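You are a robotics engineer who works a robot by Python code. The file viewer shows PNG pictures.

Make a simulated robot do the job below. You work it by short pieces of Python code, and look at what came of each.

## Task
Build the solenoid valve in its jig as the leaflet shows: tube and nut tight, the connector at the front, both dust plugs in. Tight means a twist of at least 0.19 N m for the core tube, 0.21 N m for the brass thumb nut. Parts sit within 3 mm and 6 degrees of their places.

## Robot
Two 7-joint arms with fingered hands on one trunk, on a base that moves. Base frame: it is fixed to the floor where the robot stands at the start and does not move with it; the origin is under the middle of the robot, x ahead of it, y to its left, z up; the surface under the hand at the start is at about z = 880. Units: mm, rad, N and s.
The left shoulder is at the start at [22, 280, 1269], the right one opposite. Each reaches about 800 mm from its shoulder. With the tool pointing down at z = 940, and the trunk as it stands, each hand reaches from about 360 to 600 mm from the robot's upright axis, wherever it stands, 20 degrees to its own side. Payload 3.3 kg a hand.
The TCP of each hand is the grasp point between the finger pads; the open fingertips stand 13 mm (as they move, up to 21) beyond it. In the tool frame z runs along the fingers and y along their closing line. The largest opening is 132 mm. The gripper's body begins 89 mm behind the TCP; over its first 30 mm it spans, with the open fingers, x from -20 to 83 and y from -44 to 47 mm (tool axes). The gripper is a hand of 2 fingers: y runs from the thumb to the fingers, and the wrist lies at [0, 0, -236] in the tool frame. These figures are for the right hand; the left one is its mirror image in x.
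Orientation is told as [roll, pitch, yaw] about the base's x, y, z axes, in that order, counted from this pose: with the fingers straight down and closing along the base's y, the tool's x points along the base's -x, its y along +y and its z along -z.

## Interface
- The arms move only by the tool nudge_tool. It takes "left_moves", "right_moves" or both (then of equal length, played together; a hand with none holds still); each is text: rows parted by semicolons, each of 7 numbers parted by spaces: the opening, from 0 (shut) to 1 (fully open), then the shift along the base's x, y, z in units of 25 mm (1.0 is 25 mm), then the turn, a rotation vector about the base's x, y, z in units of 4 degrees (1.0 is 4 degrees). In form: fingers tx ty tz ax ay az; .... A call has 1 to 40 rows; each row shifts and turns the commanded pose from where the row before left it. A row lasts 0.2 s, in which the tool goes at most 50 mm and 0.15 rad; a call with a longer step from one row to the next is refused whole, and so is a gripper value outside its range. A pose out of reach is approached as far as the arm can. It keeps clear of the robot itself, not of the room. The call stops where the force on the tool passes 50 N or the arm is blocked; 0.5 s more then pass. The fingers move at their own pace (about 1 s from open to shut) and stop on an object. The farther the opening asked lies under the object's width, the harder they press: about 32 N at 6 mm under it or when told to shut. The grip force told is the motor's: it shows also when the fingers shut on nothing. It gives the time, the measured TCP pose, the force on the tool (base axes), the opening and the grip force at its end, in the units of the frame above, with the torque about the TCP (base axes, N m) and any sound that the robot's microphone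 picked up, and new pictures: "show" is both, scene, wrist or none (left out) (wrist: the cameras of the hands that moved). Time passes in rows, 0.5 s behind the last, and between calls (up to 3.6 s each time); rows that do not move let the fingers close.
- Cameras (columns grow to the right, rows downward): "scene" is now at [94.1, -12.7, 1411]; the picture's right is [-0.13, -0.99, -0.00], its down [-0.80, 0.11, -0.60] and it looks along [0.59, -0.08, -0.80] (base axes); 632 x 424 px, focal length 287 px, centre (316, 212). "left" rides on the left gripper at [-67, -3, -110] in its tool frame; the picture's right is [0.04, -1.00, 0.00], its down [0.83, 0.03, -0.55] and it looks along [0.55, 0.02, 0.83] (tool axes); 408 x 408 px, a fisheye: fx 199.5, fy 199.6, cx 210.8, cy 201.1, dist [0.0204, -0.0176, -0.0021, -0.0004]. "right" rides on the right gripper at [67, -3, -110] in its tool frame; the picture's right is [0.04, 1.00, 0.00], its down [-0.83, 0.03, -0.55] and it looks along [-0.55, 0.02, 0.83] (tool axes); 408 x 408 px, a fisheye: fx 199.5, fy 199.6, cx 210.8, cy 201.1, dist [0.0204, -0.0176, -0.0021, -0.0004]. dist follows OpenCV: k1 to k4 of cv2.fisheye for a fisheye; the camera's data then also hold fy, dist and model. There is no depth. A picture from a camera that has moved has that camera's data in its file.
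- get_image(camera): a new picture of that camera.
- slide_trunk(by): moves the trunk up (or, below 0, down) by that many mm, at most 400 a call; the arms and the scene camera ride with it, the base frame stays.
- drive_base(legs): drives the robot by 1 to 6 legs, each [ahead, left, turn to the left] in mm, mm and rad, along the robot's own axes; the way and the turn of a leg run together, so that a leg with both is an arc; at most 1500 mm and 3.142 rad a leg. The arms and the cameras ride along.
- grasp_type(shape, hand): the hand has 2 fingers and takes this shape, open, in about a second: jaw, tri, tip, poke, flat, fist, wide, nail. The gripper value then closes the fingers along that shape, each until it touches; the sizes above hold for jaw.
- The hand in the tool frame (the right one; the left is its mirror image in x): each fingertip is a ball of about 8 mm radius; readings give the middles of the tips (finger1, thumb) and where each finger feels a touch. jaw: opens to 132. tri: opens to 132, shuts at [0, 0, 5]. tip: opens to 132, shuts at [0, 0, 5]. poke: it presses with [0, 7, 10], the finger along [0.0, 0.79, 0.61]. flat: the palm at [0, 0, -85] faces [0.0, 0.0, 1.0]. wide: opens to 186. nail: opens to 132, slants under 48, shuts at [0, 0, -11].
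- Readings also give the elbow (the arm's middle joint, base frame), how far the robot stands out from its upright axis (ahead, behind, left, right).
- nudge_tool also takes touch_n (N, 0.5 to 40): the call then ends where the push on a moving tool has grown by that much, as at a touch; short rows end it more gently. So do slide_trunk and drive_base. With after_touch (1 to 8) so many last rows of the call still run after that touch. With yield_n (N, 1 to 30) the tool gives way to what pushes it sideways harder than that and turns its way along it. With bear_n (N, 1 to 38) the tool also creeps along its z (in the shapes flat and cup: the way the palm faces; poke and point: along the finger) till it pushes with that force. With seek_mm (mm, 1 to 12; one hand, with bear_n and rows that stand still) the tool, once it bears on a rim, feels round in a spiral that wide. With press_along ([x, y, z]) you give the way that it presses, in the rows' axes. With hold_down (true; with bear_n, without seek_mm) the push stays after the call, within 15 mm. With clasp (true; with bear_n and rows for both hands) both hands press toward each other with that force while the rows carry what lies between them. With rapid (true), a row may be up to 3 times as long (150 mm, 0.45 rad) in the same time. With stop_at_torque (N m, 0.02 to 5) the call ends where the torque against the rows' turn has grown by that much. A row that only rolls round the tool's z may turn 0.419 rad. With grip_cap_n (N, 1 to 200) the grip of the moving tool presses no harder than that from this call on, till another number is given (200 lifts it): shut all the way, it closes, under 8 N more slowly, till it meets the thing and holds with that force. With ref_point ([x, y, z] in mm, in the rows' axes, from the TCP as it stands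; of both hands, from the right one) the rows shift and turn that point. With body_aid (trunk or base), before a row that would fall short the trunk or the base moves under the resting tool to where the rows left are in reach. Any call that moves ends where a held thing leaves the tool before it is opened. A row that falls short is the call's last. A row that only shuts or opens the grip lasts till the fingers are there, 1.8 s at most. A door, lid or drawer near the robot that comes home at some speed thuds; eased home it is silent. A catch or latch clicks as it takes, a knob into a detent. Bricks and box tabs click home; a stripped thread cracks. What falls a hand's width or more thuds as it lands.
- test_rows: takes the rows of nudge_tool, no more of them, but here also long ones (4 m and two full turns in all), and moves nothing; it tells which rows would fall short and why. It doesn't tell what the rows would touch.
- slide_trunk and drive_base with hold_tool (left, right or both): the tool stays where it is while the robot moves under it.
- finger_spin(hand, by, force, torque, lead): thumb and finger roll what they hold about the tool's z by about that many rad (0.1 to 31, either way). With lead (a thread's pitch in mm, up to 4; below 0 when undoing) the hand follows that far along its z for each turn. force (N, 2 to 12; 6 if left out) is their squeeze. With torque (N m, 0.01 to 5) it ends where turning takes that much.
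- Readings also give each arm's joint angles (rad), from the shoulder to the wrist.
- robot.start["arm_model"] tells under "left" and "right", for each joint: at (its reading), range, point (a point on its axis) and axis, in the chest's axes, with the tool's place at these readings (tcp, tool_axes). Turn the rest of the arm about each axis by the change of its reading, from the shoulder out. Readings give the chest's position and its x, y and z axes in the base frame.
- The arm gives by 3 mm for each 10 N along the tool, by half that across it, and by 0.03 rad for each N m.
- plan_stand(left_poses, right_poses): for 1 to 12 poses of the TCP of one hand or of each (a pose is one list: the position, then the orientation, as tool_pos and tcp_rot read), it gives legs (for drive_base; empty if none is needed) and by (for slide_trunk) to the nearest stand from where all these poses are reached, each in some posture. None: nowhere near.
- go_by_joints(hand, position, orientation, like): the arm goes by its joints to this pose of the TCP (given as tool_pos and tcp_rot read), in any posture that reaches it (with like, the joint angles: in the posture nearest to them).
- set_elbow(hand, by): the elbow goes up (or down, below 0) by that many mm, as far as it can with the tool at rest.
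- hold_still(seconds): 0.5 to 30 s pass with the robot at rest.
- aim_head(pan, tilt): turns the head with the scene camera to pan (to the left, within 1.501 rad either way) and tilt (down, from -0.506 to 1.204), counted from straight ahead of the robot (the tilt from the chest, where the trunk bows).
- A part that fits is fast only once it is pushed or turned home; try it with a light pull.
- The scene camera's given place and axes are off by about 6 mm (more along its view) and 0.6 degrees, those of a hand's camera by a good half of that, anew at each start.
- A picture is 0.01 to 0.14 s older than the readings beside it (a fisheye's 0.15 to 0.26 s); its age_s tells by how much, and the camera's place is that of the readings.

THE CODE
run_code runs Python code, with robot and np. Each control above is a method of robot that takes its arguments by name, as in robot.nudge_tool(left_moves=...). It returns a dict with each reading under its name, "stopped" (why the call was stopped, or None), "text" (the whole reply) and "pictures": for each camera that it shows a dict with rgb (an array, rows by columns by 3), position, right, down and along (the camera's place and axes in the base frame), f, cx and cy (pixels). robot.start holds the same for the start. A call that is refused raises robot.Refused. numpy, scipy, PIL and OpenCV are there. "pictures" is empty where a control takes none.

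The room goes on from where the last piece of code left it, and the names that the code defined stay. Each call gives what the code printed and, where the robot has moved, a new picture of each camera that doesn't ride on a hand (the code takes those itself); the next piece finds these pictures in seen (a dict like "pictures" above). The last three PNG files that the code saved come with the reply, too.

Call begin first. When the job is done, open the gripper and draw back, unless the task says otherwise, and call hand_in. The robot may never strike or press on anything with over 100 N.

Request:
begin()

```text
The code runs in /workdir/runs/start0.
time: 0.0
left_tool_pos: [283.4, -25.1, 1220.3]
left_tcp_rot: [0.0, 0.002, -0.002]
left_ft_force: [0.1, 0.2, -0.3]
left_wrist_torque: [0.0, 0.02, 0.0]
left_gripper_width: 131.8
left_gripper_force: 0.0
left_shape: jaw
left_fingertips: [[0.0, 74.3, 5.2], [-0.1, -75.4, 4.5]]
left_joint angles: [2.564, -0.262, -1.749, 1.337, -1.344, 1.021, -1.508]
left_elbow: [178.2, 176.7, 1494.3]
right_tool_pos: [350.4, -338.6, 1167.8]
right_tcp_rot: [0.001, 0.002, 0.0]
right_ft_force: [-0.1, -0.4, 0.3]
right_wrist_torque: [0.01, 0.01, -0.01]
right_gripper_width: 131.9
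right_gripper_force: 0.0
right_shape: jaw
right_fingertips: [[-0.2, 73.8, 4.5], [0.7, -74.3, 4.8]]
right_joint angles: [-0.407, 2.557, 0.63, 1.895, -1.173, 0.791, 1.021]
right_elbow: [142.6, -424.9, 1492.2]
trunk travel left (down, up): [-550.0, 211.0]
robot x, y, heading: [6.0, 0.6, -0.001]
stands out: [400.0, 289.0, 342.0, 504.0]
chest position: [6.3, -2.4, 1267.7]
chest axes: [[0.9999, 0.0, -0.0134], [0.0, 1.0, 0.0018], [0.0134, -0.0018, 0.9999]]
head pan, tilt: [-0.133, 0.929]
at 0 s; pictures: scene
```

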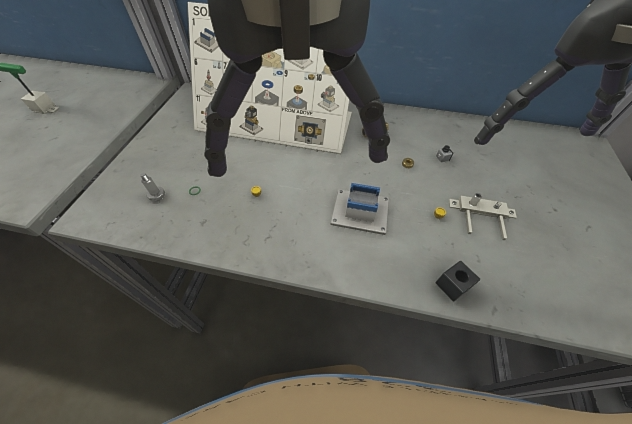

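```python
import numpy as np, cv2
from PIL import Image
s=robot.start
for k,v in s.items():
    if k not in('pictures','text'): print(k,v)
for k,v in s['pictures'].items():
    print(k,{a:b for a,b in v.items() if a!='rgb'})
def save(p,name,sc=2):
    im=Image.fromarray(p['rgb'] if isinstance(p,dict) else p)
    im.resize((int(im.width*sc),int(im.height*sc)),Image.LANCZOS).save(name+'.png')
for c in('left','right','scene'):
    r=robot.get_image(camera=c)
    print(r.keys())
    p=r['pictures'][c]
    print({a:b for a,b in p.items() if a!='rgb'})
    save(p,c)
```

```text
stopped None
time 0.0
left_tool_pos [283.4, -25.1, 1220.3]
left_tcp_rot [0.0, 0.002, -0.002]
left_ft_force [0.1, 0.2, -0.3]
left_wrist_torque [0.0, 0.02, 0.0]
left_gripper_width 131.8
left_gripper_force 0.0
left_shape jaw
left_fingertips [[0.0, 74.3, 5.2], [-0.1, -75.4, 4.5]]
left_joint angles [2.564, -0.262, -1.749, 1.337, -1.344, 1.021, -1.508]
left_elbow [178.2, 176.7, 1494.3]
right_tool_pos [350.4, -338.6, 1167.8]
right_tcp_rot [0.001, 0.002, 0.0]
right_ft_force [-0.1, -0.4, 0.3]
right_wrist_torque [0.01, 0.01, -0.01]
right_gripper_width 131.9
right_gripper_force 0.0
right_shape jaw
right_fingertips [[-0.2, 73.8, 4.5], [0.7, -74.3, 4.8]]
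right_joint angles [-0.407, 2.557, 0.63, 1.895, -1.173, 0.791, 1.021]
right_elbow [142.6, -424.9, 1492.2]
trunk travel left (down, up) [-550.0, 211.0]
robot x, y, heading [6.0, 0.6, -0.001]
stands out [400.0, 289.0, 342.0, 504.0]
chest position [6.3, -2.4, 1267.7]
chest axes [[0.9999, 0.0, -0.0134], [0.0, 1.0, 0.0018], [0.0134, -0.0018, 0.9999]]
head pan, tilt [-0.133, 0.929]
arm_model {'left': {'at': [2.56389, -0.26128, -1.74812, 1.3371, -1.3439, 1.02102, -1.50709], 'range': [[-1.15192, 2.96706], [-0.40143, 2.56563], [-2.56563, 2.56563], [0.03491, 2.51327], [-1.46608, 1.46608], [-2.00713, 2.00713], [-3.00197, 3.00197]], 'point': [[16.3, 216.4, 0.5], [16.3, 282.5, 0.4], [62.2, 260.0, 71.3], [169.6, 180.7, 227.9], [209.9, -15.2, 230.2], [270.7, -19.2, 194.1], [271.5, -19.4, 139.1]], 'axis': [[0.0, -1.0, 0.0018], [-0.8392, 0.001, 0.5437], [-0.5253, 0.257, -0.8112], [0.8509, 0.1695, -0.4973], [-0.5087, 0.0297, -0.8604], [0.0637, 0.998, -0.0032], [-0.0148, 0.0042, 0.9999]], 'slides': [False, False, False, False, False, False, False], 'tcp': [274.2, -20.2, -42.2], 'tool_axes': [[-0.9999, 0.0, -0.0148], [0.0001, 1.0, -0.0042], [0.0148, -0.0042, -0.9999]]}, 'right': {'at': [-0.40701, 2.55691, 0.63006, 1.8949, -1.17286, 0.79151, 1.02102], 'range': [[-1.15192, 2.96706], [-0.40143, 2.56563], [-2.56563, 2.56563], [0.03491, 2.51327], [-1.46608, 1.46608], [-2.00713, 2.00713], [-3.00197, 3.00197]], 'point': [[16.3, -211.9, 1.3], [16.3, -278.0, 1.4], [45.0, -326.1, 68.5], [136.4, -424.4, 224.4], [295.9, -307.8, 192.8], [339.6, -334.2, 143.8], [340.4, -334.4, 88.8]], 'axis': [[0.0, -1.0, 0.0018], [-0.9195, 0.0007, 0.3931], [0.3278, -0.5506, 0.7677], [-0.3664, 0.6749, 0.6405], [0.5881, -0.3655, 0.7215], [0.5227, 0.8525, 0.0057], [0.0154, -0.0027, -0.9999]], 'slides': [False, False, False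, False, False, False, False], 'tcp': [343.2, -334.9, -92.6], 'tool_axes': [[-0.9999, 0.0003, -0.0154], [0.0004, 1.0, -0.0027], [0.0154, -0.0027, -0.9999]]}}
scene {'position': array([  94.1,  -12.7, 1411. ]), 'right': array([-0.1317, -0.9913, -0.0014]), 'down': array([-0.7958,  0.1066, -0.5961]), 'along': array([ 0.5911, -0.0774, -0.8029]), 'f': 286.8, 'cx': 316.0, 'cy': 212.0, 'age_s': 0.031}
right {'position': array([ 283.7, -340.1, 1276.8]), 'right': array([-4.020e-02,  9.992e-01,  7.000e-04]), 'down': array([0.8322, 0.0331, 0.5534]), 'along': array([ 0.553 ,  0.0228, -0.8329]), 'f': 199.5, 'cx': 210.8, 'cy': 201.1, 'fy': 199.6, 'dist': array([ 0.0204, -0.0176, -0.0021, -0.0004]), 'model': 'fisheye', 'age_s': 0.213}
left {'position': array([ 351.9,  -27.4, 1331.4]), 'right': array([-0.0402, -0.9992,  0.0013]), 'down': array([-0.8324,  0.0342,  0.5531]), 'along': array([-0.5528,  0.0212, -0.8331]), 'f': 199.5, 'cx': 210.8, 'cy': 201.1, 'fy': 199.6, 'dist': array([ 0.0204, -0.0176, -0.0021, -0.0004]), 'model': 'fisheye', 'age_s': 0.227}
dict_keys(['stopped', 'text', 'taken', 'pictures'])
{'position': array([ 351.9,  -27.4, 1331.4]), 'right': array([-0.0402, -0.9992,  0.0013]), 'down': array([-0.8324,  0.0342,  0.5531]), 'along': array([-0.5528,  0.0212, -0.8331]), 'f': 199.5, 'cx': 210.8, 'cy': 201.1, 'fy': 199.6, 'dist': array([ 0.0204, -0.0176, -0.0021, -0.0004]), 'model': 'fisheye', 'age_s': 0.227}
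dict_keys(['stopped', 'text', 'taken', 'pictures'])
{'position': array([ 283.7, -340.1, 1276.8]), 'right': array([-4.020e-02,  9.992e-01,  7.000e-04]), 'down': array([0.8322, 0.0331, 0.5534]), 'along': array([ 0.553 ,  0.0228, -0.8329]), 'f': 199.5, 'cx': 210.8, 'cy': 201.1, 'fy': 199.6, 'dist': array([ 0.0204, -0.0176, -0.0021, -0.0004]), 'model': 'fisheye', 'age_s': 0.213}
dict_keys(['stopped', 'text', 'taken', 'pictures'])
{'position': array([  94.1,  -12.7, 1411. ]), 'right': array([-0.1317, -0.9913, -0.0014]), 'down': array([-0.7958,  0.1066, -0.5961]), 'along': array([ 0.5911, -0.0774, -0.8029]), 'f': 286.8, 'cx': 316.0, 'cy': 212.0, 'age_s': 0.031}
at 0 s; pictures: left.png, right.png, scene.png
```

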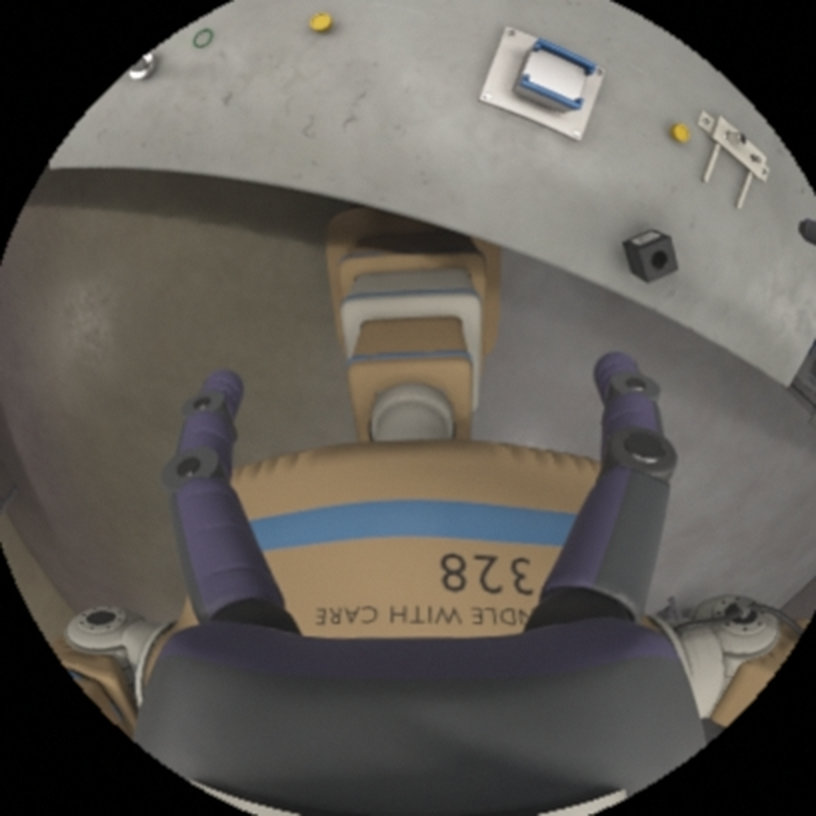

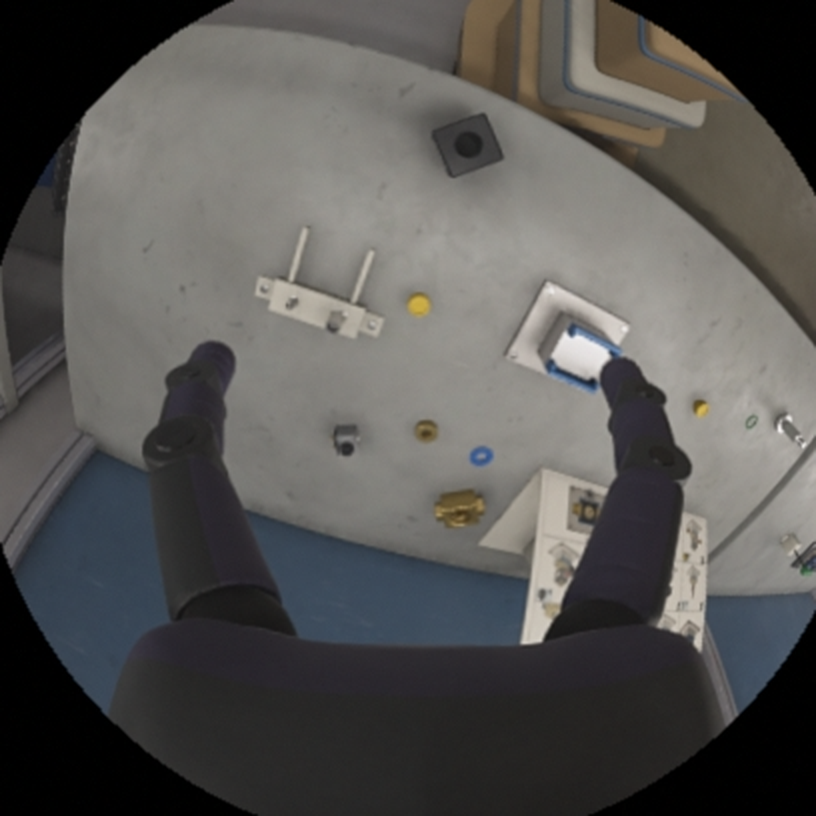

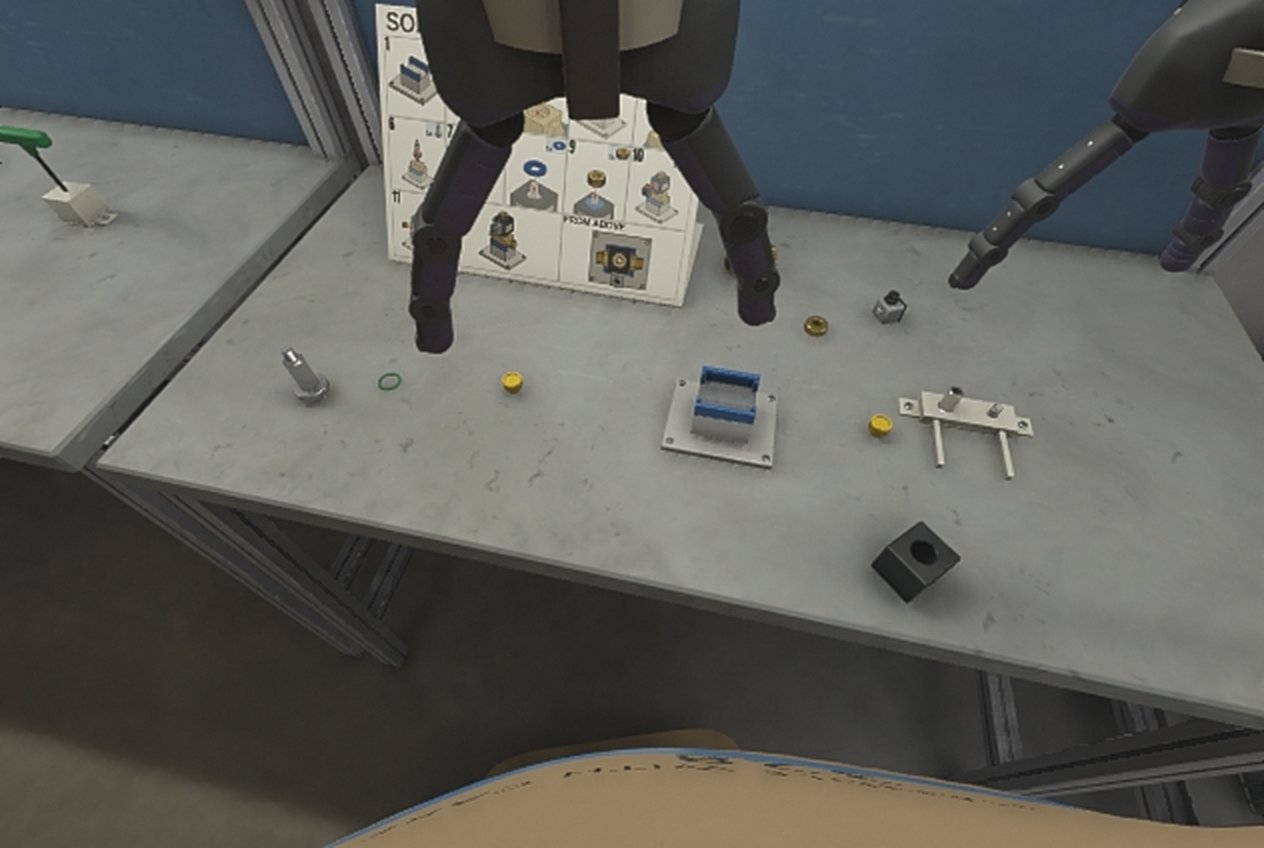

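```python
from scipy.spatial.transform import Rotation as Rot
R0=np.diag([-1.,1,-1])
def rmat(rpy): return Rot.from_euler('xyz',rpy).as_matrix()@R0
def rpy_of(R): return Rot.from_matrix(R@R0).as_euler('xyz')
def ray(p,u,v):
    if p.get('model')=='fisheye':
        x=(u-p['cx'])/p['f']; y=(v-p['cy'])/p['fy']
        td=np.hypot(x,y); k=p['dist']; t=td
        for i in range(20):
            t=td/(1+k[0]*t**2+k[1]*t**4+k[2]*t**6+k[3]*t**8)
        s=np.sin(t)/max(td,1e-9)
        d=np.array([x*s,y*s,np.cos(t)])
    else:
        d=np.array([(u-p['cx'])/p['f'],(v-p['cy'])/p['f'],1.]); d/=np.linalg.norm(d)
    return d[0]*p['right']+d[1]*p['down']+d[2]*p['along']
def onz(p,u,v,z):
    d=ray(p,u,v); t=(z-p['position'][2])/d[2]; return p['position']+t*d
def proj(p,X):
    q=np.array(X,float)-p['position']; c=np.stack([q@p['right'],q@p['down'],q@p['along']],-1)
    if p.get('model')=='fisheye':
        r=np.hypot(c[...,0],c[...,1]); t=np.arctan2(r,c[...,2]); k=p['dist']
        td=t*(1+k[0]*t**2+k[1]*t**4+k[2]*t**6+k[3]*t**8)
        return np.stack([p['cx']+p['f']*td*c[...,0]/r,p['cy']+p['fy']*td*c[...,1]/r],-1)
    return np.stack([p['cx']+p['f']*c[...,0]/c[...,2],p['cy']+p['f']*c[...,1]/c[...,2]],-1)
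def tri(obs):
    A=np.zeros((3,3));b=np.zeros(3)
    for p,u,v in obs:
        d=ray(p,u,v);M=np.eye(3)-np.outer(d,d);A+=M;b+=M@p['position']
    X=np.linalg.solve(A,b)
    return X,[np.round(proj(p,X)-[u,v],1) for p,u,v in obs]
def pic(c): return robot.get_image(camera=c)['pictures'][c]
np.set_printoptions(precision=1,suppress=True)
S0=pic('scene');R_0=pic('right');L_0=pic('left')
for n,a,b in [('tube',(312,392),(783,420)),('oring',(389,381),(751,421)),('plugL',(512,381),(701,407)),('plugR',(880,424),(419,304)),('nut',(816,325),(426,431)),('conn',(890,307),(346,440)),('coilhole',(923,551),(468,144)),('jigFR',(767,457),(550,290)),('jigFL',(669,440),(624,327)),('jigBR',(772,398),(513,355))]:
    print(n,tri([(S0,a[0]/2-.25,a[1]/2-.25),(R_0,b[0]/2-.25,b[1]/2-.25)]))
for n,a in [('leafBL',(388,260)),('leafBR',(684,305)),('edgeL',(100,463)),('edgeR',(1264,710)),('backR',(1210,270))]:
    print(n,onz(S0,a[0]/2,a[1]/2,880))
print(onz(R_0,460/2,508/2,890),onz(R_0,481/2,456/2,880))
```

```text
tube (array([565.4, 302.6, 886.5]), [array([1.5, 4. ]), array([0.5, 2.8])])
oring (array([574.5, 216.8, 880.6]), [array([1.6, 4.5]), array([0.7, 3.3])])
plugL (array([542.7,  67.6, 894. ]), [array([1.6, 4.6]), array([0.8, 3.9])])
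plugR (array([ 423.7, -334.1,  903. ]), [array([2.4, 3.1]), array([1.6, 3.9])])
nut (array([ 595.3, -320.5,  887.5]), [array([1.2, 3.4]), array([0.8, 3.7])])
conn (array([ 605. , -420.2,  898.2]), [array([1.1, 3.2]), array([0.7, 3.5])])
coilhole (array([ 266.9, -300.4,  933. ]), [array([3.2, 2.6]), array([1.9, 3.4])])
jigFR (array([ 401.9, -201.4,  896.5]), [array([2. , 3.3]), array([1.3, 3.8])])
jigFL (array([ 437.4, -101.9,  893.5]), [array([1.9, 4.1]), array([1.2, 4.2])])
jigBR (array([ 480.9, -229.3,  893.9]), [array([1.7, 3.4]), array([1.1, 3.8])])
leafBL [829.1 251.  880. ]
leafBR [ 675.8 -160.7  880. ]
edgeL [509.7 522.8 880. ]
edgeR [ 117.8 -550.8  880. ]
backR [ 648.  -923.4  880. ]
[ 723.1 -266.2  890. ] [ 629.8 -246.8  880. ]
at 0 s; pictures: none, as the robot has not moved
```

```python
ST=dict(robot.start)
GR={'left':1.0,'right':1.0}
def upd(r):
    for k,v in r.items():
        if k not in('pictures',): ST[k]=v
    return r
def pos(h): return np.array(ST[h+'_tool_pos'],float)
def rot(h): return rmat(ST[h+'_tcp_rot'])
def rep(h,r=None):
    print(h,'t',ST['time'],'pos',ST[h+'_tool_pos'],'rot',ST[h+'_tcp_rot'],'F',ST[h+'_ft_force'],'T',ST[h+'_wrist_torque'],'w',ST[h+'_gripper_width'],'gf',ST[h+'_gripper_force'],'stop',ST['stopped'])
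def rows_txt(rows): return '; '.join(' '.join('%.5f'%x for x in r) for r in rows)
def mkrows(g,d,rv,step=35,astep=0.12,n=None):
    d=np.array(d,float);rv=np.array(rv,float)
    if n is None: n=int(max(1,np.ceil(np.linalg.norm(d)/step),np.ceil(np.linalg.norm(rv)/astep)))
    return [[g,*(d/n/25),*(np.degrees(rv)/n/4)] for i in range(n)]
def nudge(h,rows,**k):
    r=robot.nudge_tool(**{h+'_moves':rows_txt(rows)},**k); upd(r); GR[h]=rows[-1][0]
    return r
def delta(h,p=None,R=None):
    d=np.zeros(3) if p is None else np.array(p,float)-pos(h)
    if R is None: rv=np.zeros(3)
    else:
        R=np.array(R,float)
        if R.shape==(3,): R=rmat(R)
        rv=Rot.from_matrix(R@rot(h).T).as_rotvec()
    return d,rv
def test(h,p=None,R=None):
    d,rv=delta(h,p,R)
    r=robot.test_rows(**{h+'_moves':rows_txt(mkrows(GR[h],d,rv)[:40])}); print(r['text']); return r
def go(h,p=None,R=None,g=None,step=35,astep=0.12,quiet=False,**k):
    d,rv=delta(h,p,R)
    rows=mkrows(GR[h] if g is None else g,d,rv,step,astep)
    while rows:
        r=nudge(h,rows[:40],**k); rows=rows[40:]
        if r['stopped']: break
    if not quiet: rep(h)
    return r
def rel(h,d,rv=(0,0,0),g=None,step=35,astep=0.12,quiet=False,**k):
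    r=nudge(h,mkrows(GR[h] if g is None else g,d,rv,step,astep),**k)
    if not quiet: rep(h)
    return r
YAW=np.radians(-20)
test('left',[520,130,1120],[0,np.radians(-75),YAW])
```

```text
every row is in reach
left fingertips at the last pose, as now bent (base frame): [[548.0, 200.0, 1119.0], [497.0, 60.0, 1120.0]]
at 0 s; pictures: scene
```

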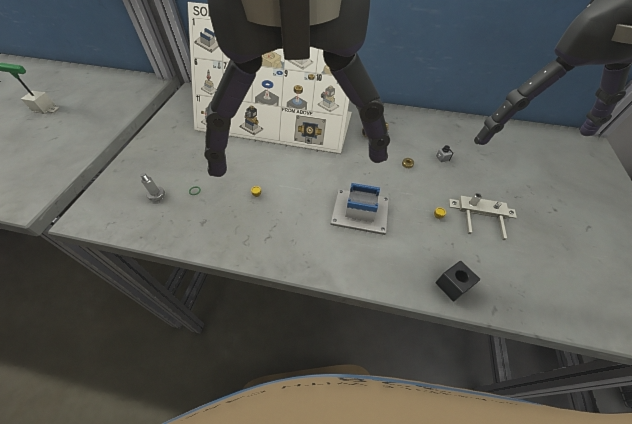

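```python
r=go('left',[520,130,1120],[0,np.radians(-75),YAW])
print(r['text'])
p=pic('left');save(p,'left',3)
```

```text
left t 3.1 pos [519.3, 133.4, 1117.3] rot [-0.014, -1.299, -0.329] F [0.3, 0.1, -0.1] T [0.04, 0.04, -0.01] w 131.8 gf 0.0 stop None
time: 3.1
left_tool_pos: [519.3, 133.4, 1117.3]
left_tcp_rot: [-0.014, -1.299, -0.329]
left_ft_force: [0.3, 0.1, -0.1]
left_wrist_torque: [0.04, 0.04, -0.01]
left_gripper_width: 131.8
left_gripper_force: 0.0
left_shape: jaw
left_fingertips: [[0.0, 74.3, 5.2], [-0.1, -75.4, 4.5]]
left_joint angles: [1.857, 0.637, -2.344, 2.215, 0.351, -1.093, -2.971]
left_elbow: [266.1, 439.1, 1321.4]
right_tool_pos: [351.1, -338.5, 1168.4]
right_tcp_rot: [0.001, 0.002, 0.0]
right_ft_force: [0.3, 1.0, -0.2]
right_wrist_torque: [0.01, 0.02, 0.01]
right_gripper_width: 131.9
right_gripper_force: 0.0
right_shape: jaw
right_fingertips: [[-0.2, 73.8, 4.5], [0.7, -74.3, 4.8]]
right_joint angles: [-0.412, 2.548, 0.628, 1.904, -1.169, 0.782, 1.025]
right_elbow: [147.5, -428.4, 1490.9]
left joints allow a turn about the tool's z of: [0.175, -6.283]
trunk travel left (down, up): [-550.0, 211.0]
robot x, y, heading: [6.0, 0.6, -0.001]
stands out: [560.0, 289.0, 510.0, 503.0]
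chest position: [6.7, 0.1, 1270.4]
chest axes: [[0.9999, 0.0, -0.0135], [0.0, 1.0, 0.0], [0.0135, 0.0, 0.9999]]
head pan, tilt: [-0.133, 0.929]
at 3 s; pictures: scene, left.png
```

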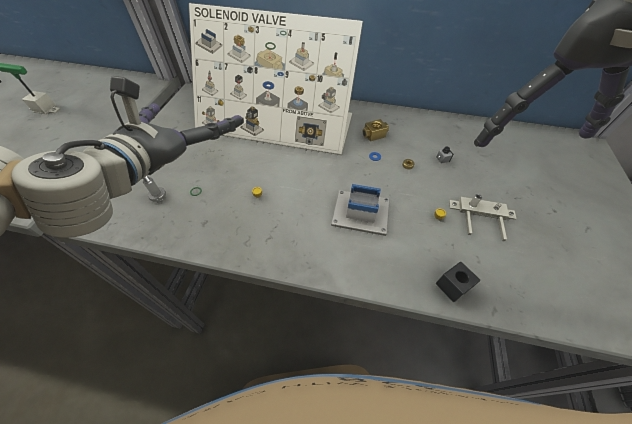

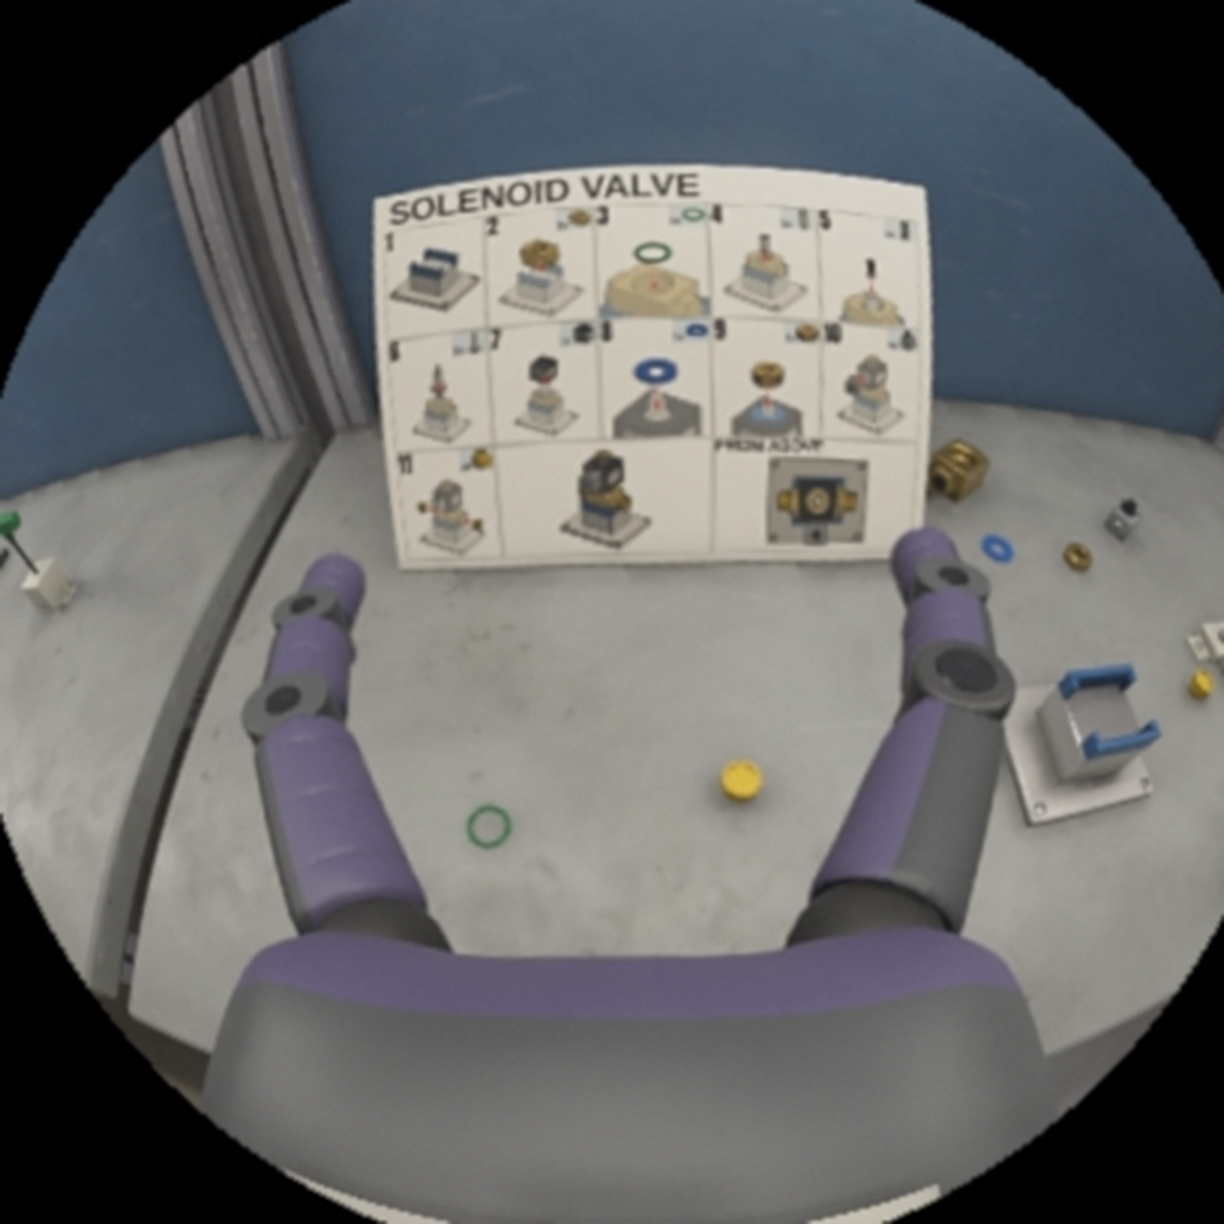

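```python
S1=seen['scene'];L1=p
C=[]
for n,a,b in [('TL',(189.5,4),(374,198)),('TR',(363,21),(925,187)),('BR',(341.5,153.5),(915,558)),('BL',(194.5,131),(399,568))]:
    X,e=tri([(S1,*a),(L1,b[0]/3-.33,b[1]/3-.33)]);print(n,X,e);C.append(X)
C=np.array(C)
```

```text
TL [ 951.   185.6 1153.7] [array([0.7, 0.5]), array([-0.6, -0.3])]
TR [ 794.4 -208.6 1154.8] [array([0. , 0.3]), array([-0.1, -0.3])]
BR [ 660.7 -153.9  893.1] [array([-0.1,  0.2]), array([ 0. , -0.2])]
BL [761.4 226.7 930.2] [array([ 0.3, -0.7]), array([-0.3,  0.9])]
at 3 s; pictures: none, as the robot has not moved
```

```python
TL,TR,BR=C[0],C[1],C[2]
ea=(TR-TL);eb=(BR-TR);nrm=np.cross(eb,ea);nrm/=np.linalg.norm(nrm);print(nrm*100,np.linalg.norm(ea),np.linalg.norm(eb))
CAM={'left':np.array([-67,-3,-110.]),'right':np.array([67,-3,-110.])}
def viewpose(a,b,D,pitch=-85):
    R=rmat([0,np.radians(pitch),np.radians(-21.7)])
    c=TL+a*ea+b*eb+D*nrm
    p=c-R@CAM['left']
    tips=[p+R@np.array([0,s*75,13]) for s in(1,-1)]
    print('tcp',p,'tip dist',[round((t-TL)@nrm) for t in tips])
    return p,R
for a,b,D in[(0.25,0.5,200),(0.7,0.5,200),(0.7,0.8,190)]:
    test('left',*viewpose(a,b,D))
print(robot.plan_stand(right_poses=[[723,-266,900,0,0,YAW]]))
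print(robot.plan_stand(right_poses=[[723,-266,900,0,0,YAW],[460,-165,1000,0,0,YAW]]))
print(robot.plan_stand(left_poses=[[565,303,900,0,0,YAW],[460,-165,1000,0,0,YAW]]))
```

```text
[-81.3  32.5  48.3] 424.1803807167548 298.8871567526038
tcp [ 779.9  143.7 1043.4] tip dist [60, 60]
left hand would fall short: row 8 (row 8: the arm is stretched; short by 20.0 mm and 0.017 rad; the last pose is in reach with the trunk moved by -50.0 mm; with body_aid the robot looks for a place from which the rows are in reach)
left fingertips at the last pose, as now bent (base frame): [[811.0, 209.0, 1047.0], [755.0, 71.0, 1047.0]]
tcp [ 709.4  -33.6 1043.9] tip dist [60, 60]
every row is in reach
left fingertips at the last pose, as now bent (base frame): [[741.0, 31.0, 1047.0], [685.0, -107.0, 1047.0]]
tcp [677.4 -20.5 960.6] tip dist [50, 50]
left hand would fall short: row 8 (row 8: the arm is stretched; short by 7.0 mm and 0.0 rad; the last pose is in reach with the trunk moved by -100.0 mm; with body_aid the robot looks for a place from which the rows are in reach)
left fingertips at the last pose, as now bent (base frame): [[709.0, 45.0, 964.0], [653.0, -93.0, 963.0]]
{'stopped': None, 'text': 'legs: [[150.0, 0.0, 0.0], [0.0, 0.0, 0.524]]\nby: 0.0', 'legs': [[150.0, 0.0, 0.0], [0.0, 0.0, 0.524]], 'by': 0.0, 'pictures': {}}
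{'stopped': None, 'text': 'legs: [[225.0, 0.0, 0.0]]\nby: -100.0', 'legs': [[225.0, 0.0, 0.0]], 'by': -100.0, 'pictures': {}}
{'stopped': None, 'text': 'legs: [[150.0, -150.0, 0.0]]\nby: -100.0', 'legs': [[150.0, -150.0, 0.0]], 'by': -100.0, 'pictures': {}}
at 3 s; pictures: scene
```

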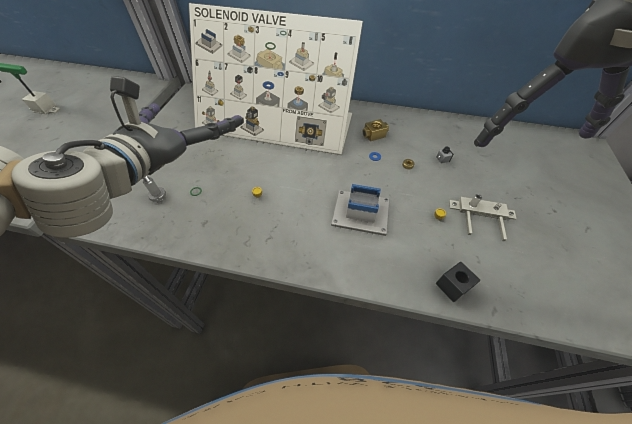

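```python
def warp(p,O,ex,ey,W,H,res=0.25):
    xs,ys=np.meshgrid(np.arange(0,W,res),np.arange(0,H,res))
    X=np.array(O)+xs[...,None]*ex+ys[...,None]*ey
    uv=proj(p,X).astype(np.float32)
    return cv2.remap(p['rgb'],uv[...,0],uv[...,1],cv2.INTER_CUBIC)
def picavg(c,n=1):
    ps=[pic(c) for i in range(n)]
    p=dict(ps[-1]);p['rgb']=np.mean([q['rgb'] for q in ps],0).astype(np.uint8);return p
eA=ea/np.linalg.norm(ea);eB=eb/np.linalg.norm(eb)
go('left',*viewpose(0.33,0.5,200));robot.hold_still(seconds=0.5)
LA=pic('left');save(warp(LA,TL,eA,eB,300,300),'a',1)
go('left',*viewpose(0.7,0.5,190));robot.hold_still(seconds=0.5)
LB=pic('left');save(warp(LB,TL+124*eA,eA,eB,300,300),'b',1)
```

```text
tcp [ 767.4  112.2 1043.5] tip dist [60, 60]
left t 5.4 pos [759.3, 112.6, 1046.4] rot [0.034, -1.487, -0.422] F [0.1, -0.2, -0.1] T [0.02, 0.01, 0.03] w 131.8 gf 0.1 stop None
tcp [ 717.5  -36.9 1039.1] tip dist [50, 50]
left t 7.4 pos [721.4, -19.4, 1040.6] rot [0.001, -1.48, -0.38] F [-0.4, -0.9, -0.3] T [-0.01, 0.01, 0.07] w 131.8 gf 0.1 stop None
at 8 s; pictures: scene, a.png, b.png
```

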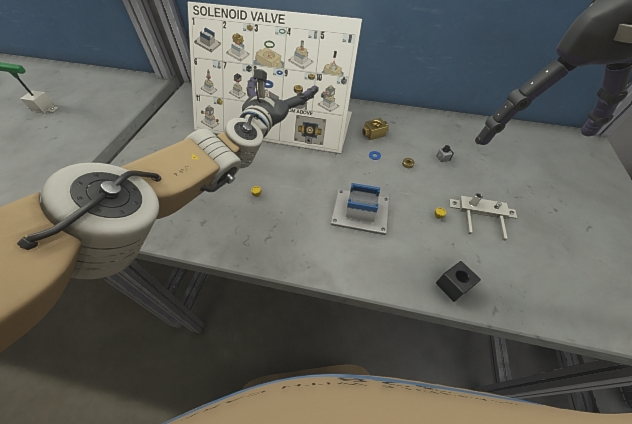

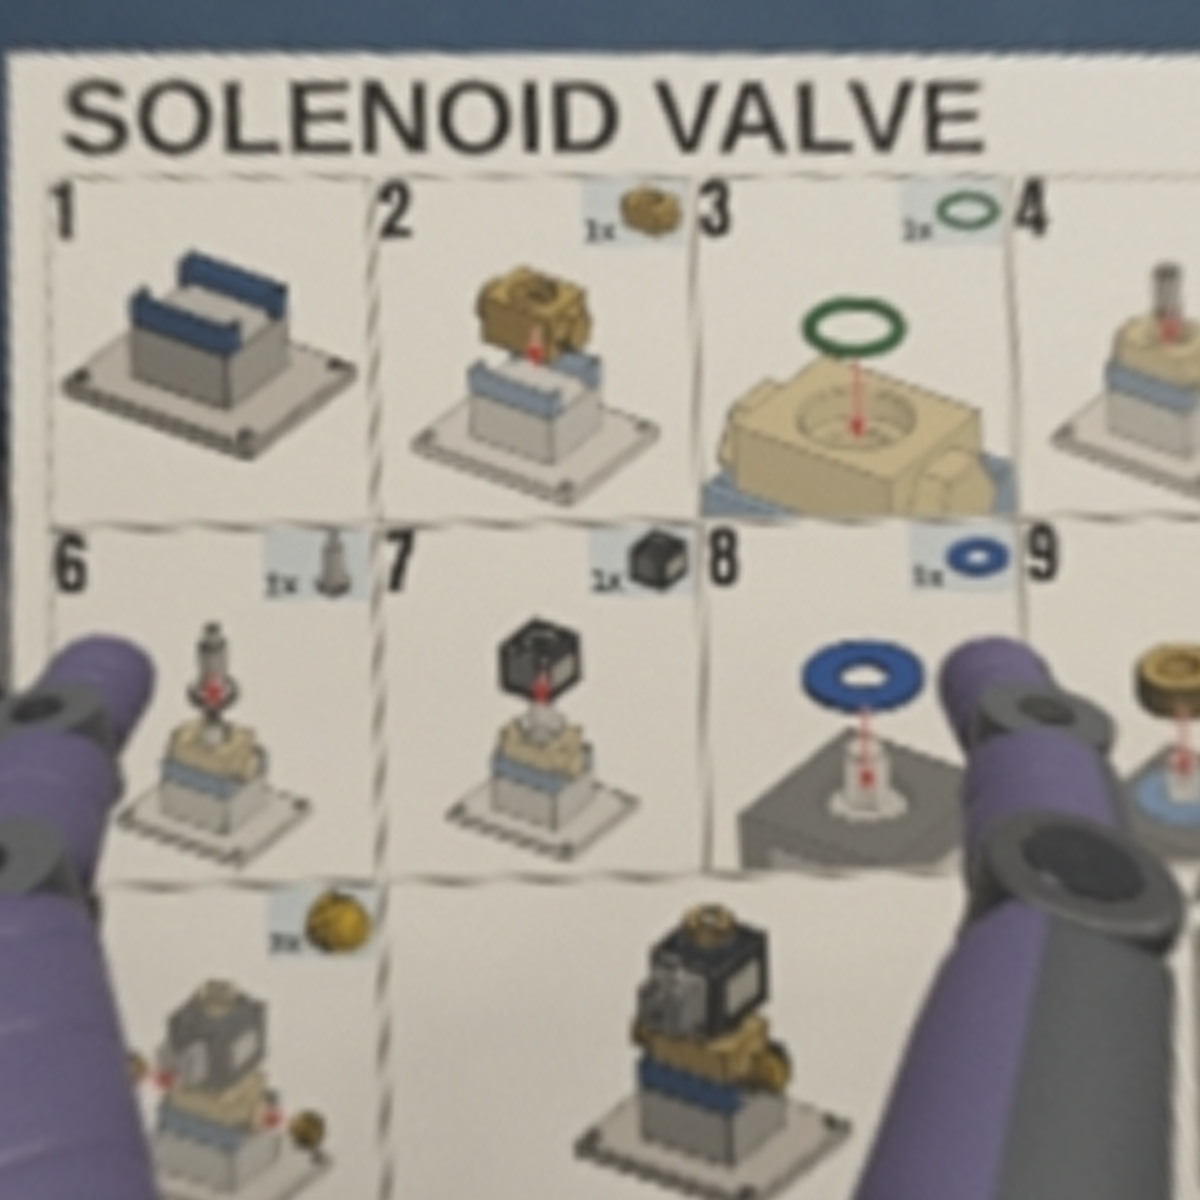

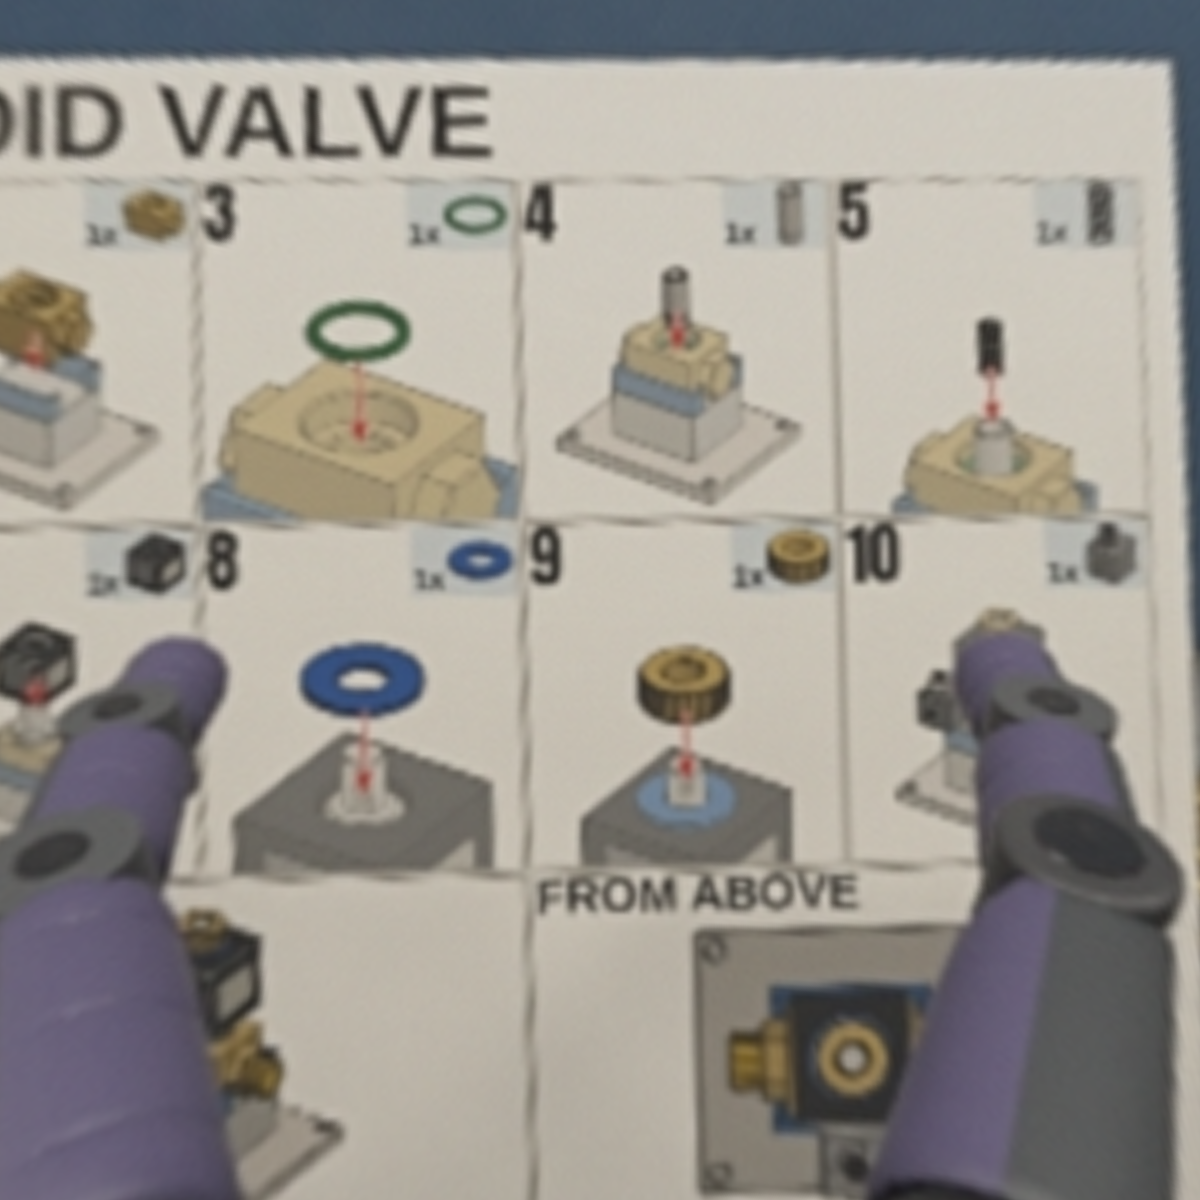

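```python
upd(robot.slide_trunk(by=-60));rep('left');rep('right');print(ST['chest position'],ST['chest axes'])
go('left',*viewpose(0.80,0.70,175));upd(robot.hold_still(seconds=0.5))
LC=pic('left');save(warp(LC,TL+200*eA+100*eB,eA,eB,230,230,0.2),'a',1)
go('left',*viewpose(0.35,0.78,175));upd(robot.hold_still(seconds=0.5))
LD=pic('left');save(warp(LD,TL+100*eB,eA,eB,260,230,0.2),'b',1)
```

```text
left t 9.2 pos [722.6, -20.2, 981.7] rot [0.011, -1.481, -0.391] F [0.5, -0.6, -0.4] T [-0.01, 0.0, 0.0] w 131.8 gf 0.0 stop None
right t 9.2 pos [350.1, -339.9, 1109.9] rot [0.003, 0.002, 0.0] F [-0.4, 0.9, -0.9] T [-0.03, 0.0, -0.01] w 131.9 gf 0.1 stop None
[9.0, -0.5, 1210.0] [[0.9997, 0.0, -0.0259], [0.0, 1.0, 0.0013], [0.0259, -0.0013, 0.9997]]
tcp [687.3 -70.2 979.6] tip dist [35, 35]
left t 10.1 pos [685.9, -69.8, 979.0] rot [0.004, -1.48, -0.379] F [-0.5, -0.3, 0.8] T [-0.02, -0.03, -0.01] w 131.8 gf 0.0 stop None
tcp [747.1 111.5 958.2] tip dist [35, 35]
left t 12.5 pos [748.4, 111.5, 958.3] rot [-0.044, -1.489, -0.332] F [-0.1, 0.1, -0.3] T [0.02, 0.01, -0.03] w 131.8 gf 0.0 stop None
at 13 s; pictures: scene, a.png, b.png
```

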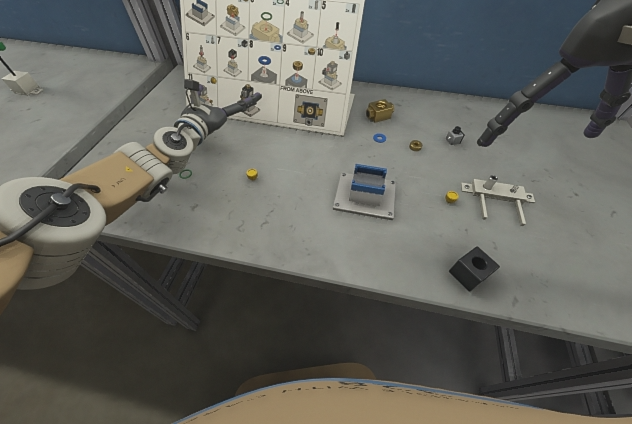

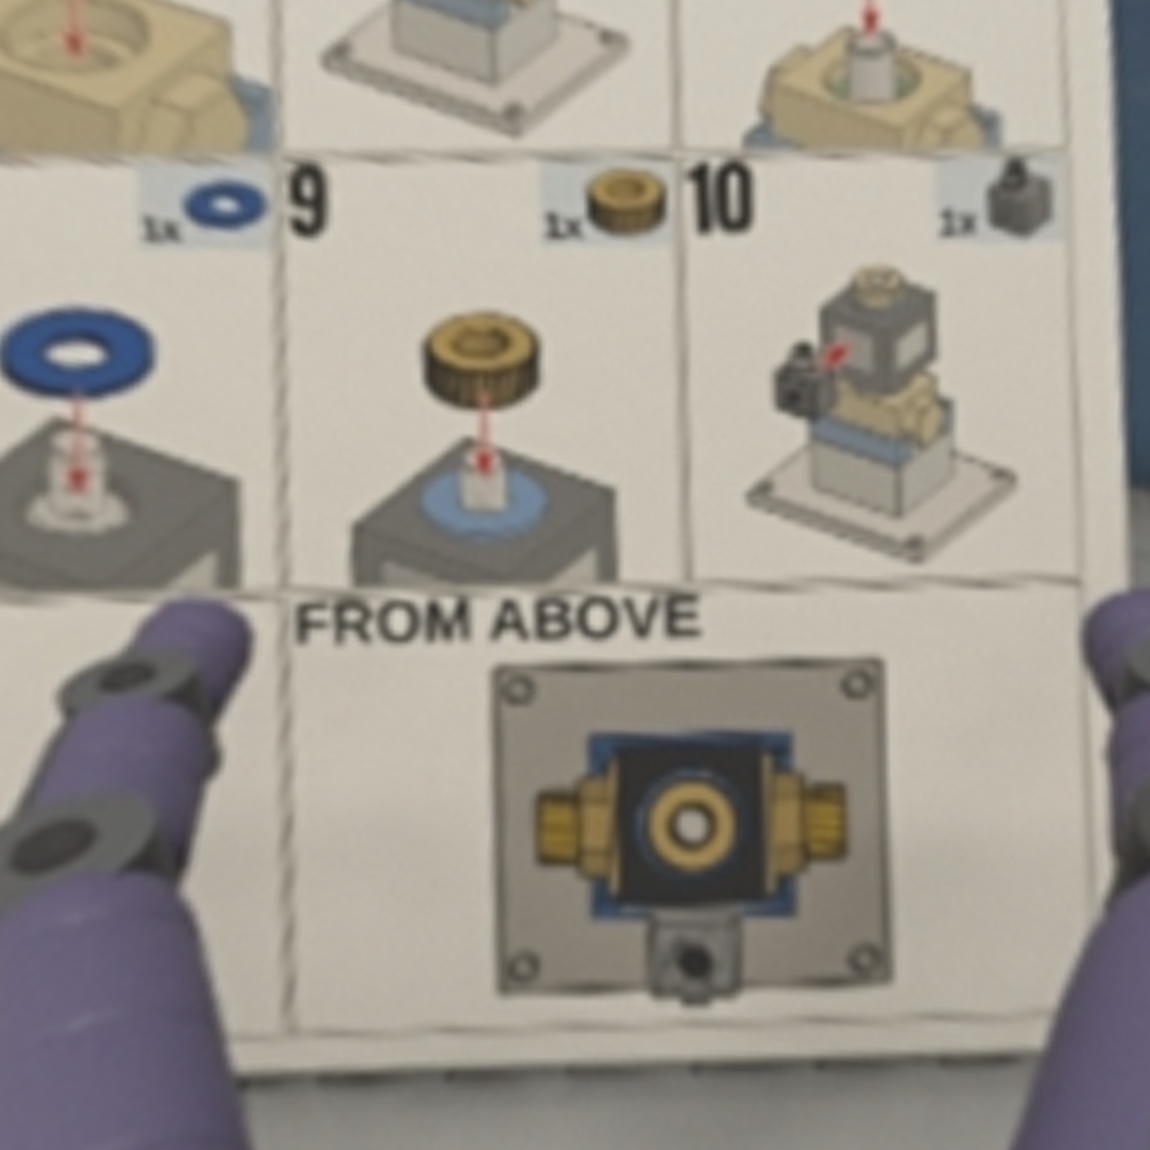

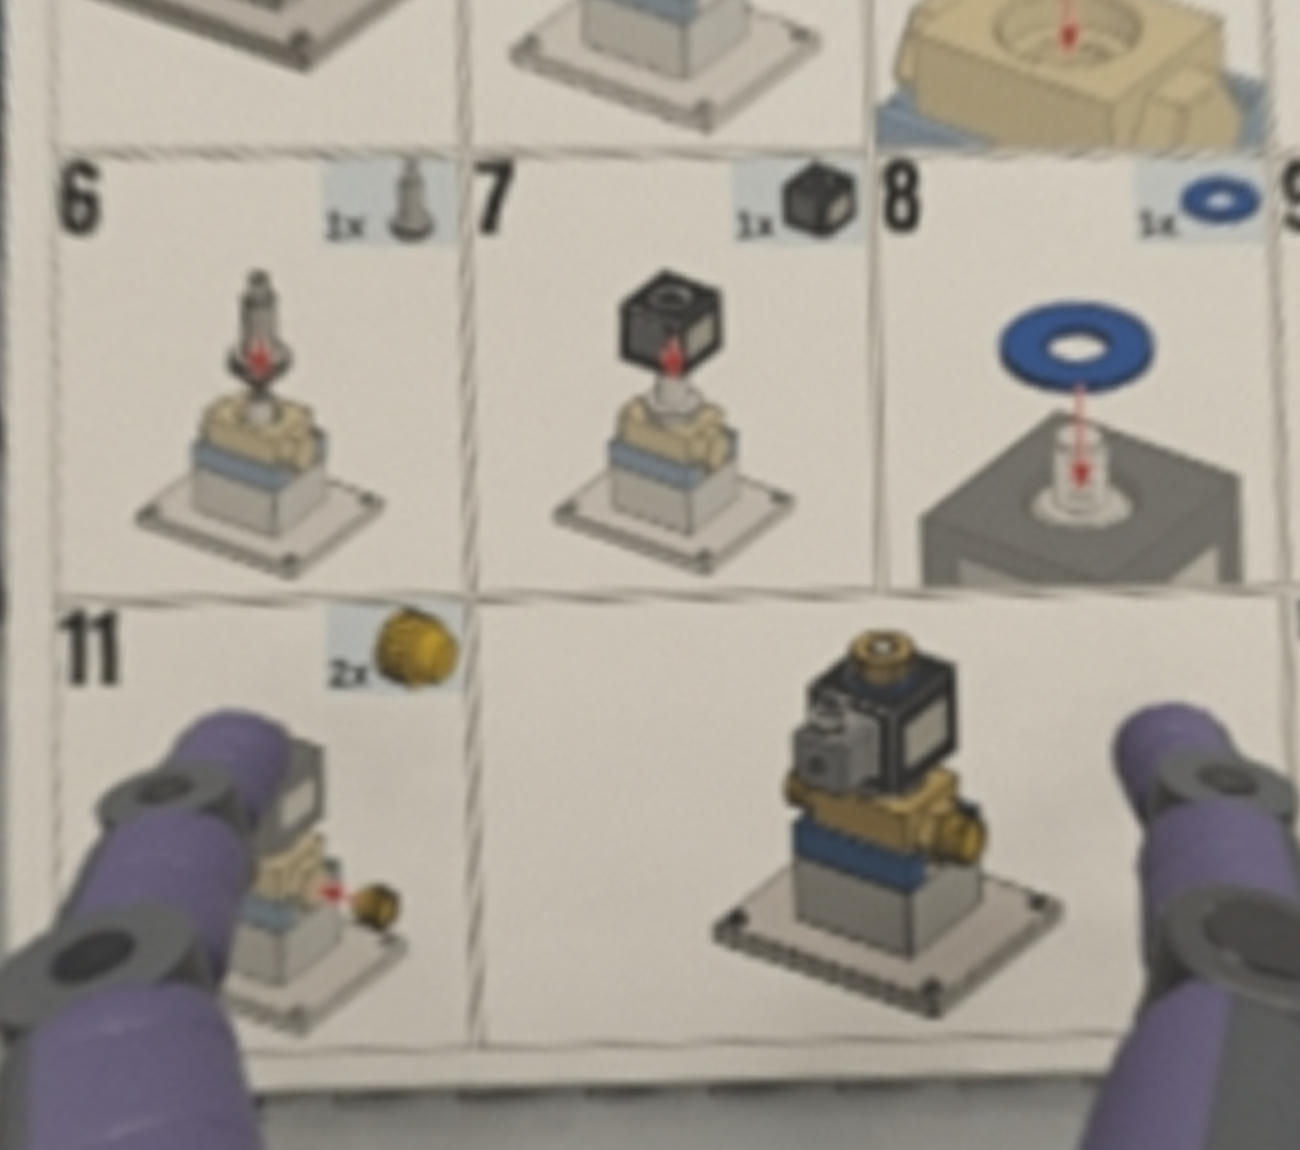

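```python
print(ST['left_elbow'],ST['left_joint angles'])
rel('left',[-30,12,70])
go('left',[560,200,1100],[0,np.radians(-60),YAW])
go('left',[480,250,1080],[0,0,YAW])
print(ST['left_elbow'],ST['left_joint angles'])
p=pic('left');save(p,'left',3)
```

```text
[286.6, 255.7, 1080.9] [1.211, -0.019, -2.354, 0.257, 0.464, -0.173, -2.546]
left t 14.8 pos [714.1, 126.9, 1030.9] rot [-0.047, -1.487, -0.33] F [-0.1, 0.8, -0.3] T [0.0, -0.02, 0.01] w 131.8 gf 0.1 stop None
left t 16.6 pos [560.5, 199.2, 1101.3] rot [0.004, -1.054, -0.35] F [0.2, -0.2, 0.2] T [-0.01, 0.0, -0.03] w 131.8 gf 0.1 stop None
left t 18.9 pos [481.1, 248.3, 1080.4] rot [-0.008, 0.005, -0.357] F [1.4, 0.4, 0.3] T [-0.06, 0.06, -0.02] w 131.8 gf 0.1 stop None
[259.7, 308.3, 1377.9] [2.29, 0.162, -2.403, 1.145, -1.255, 0.906, -2.667]
at 19 s; pictures: scene, left.png
```

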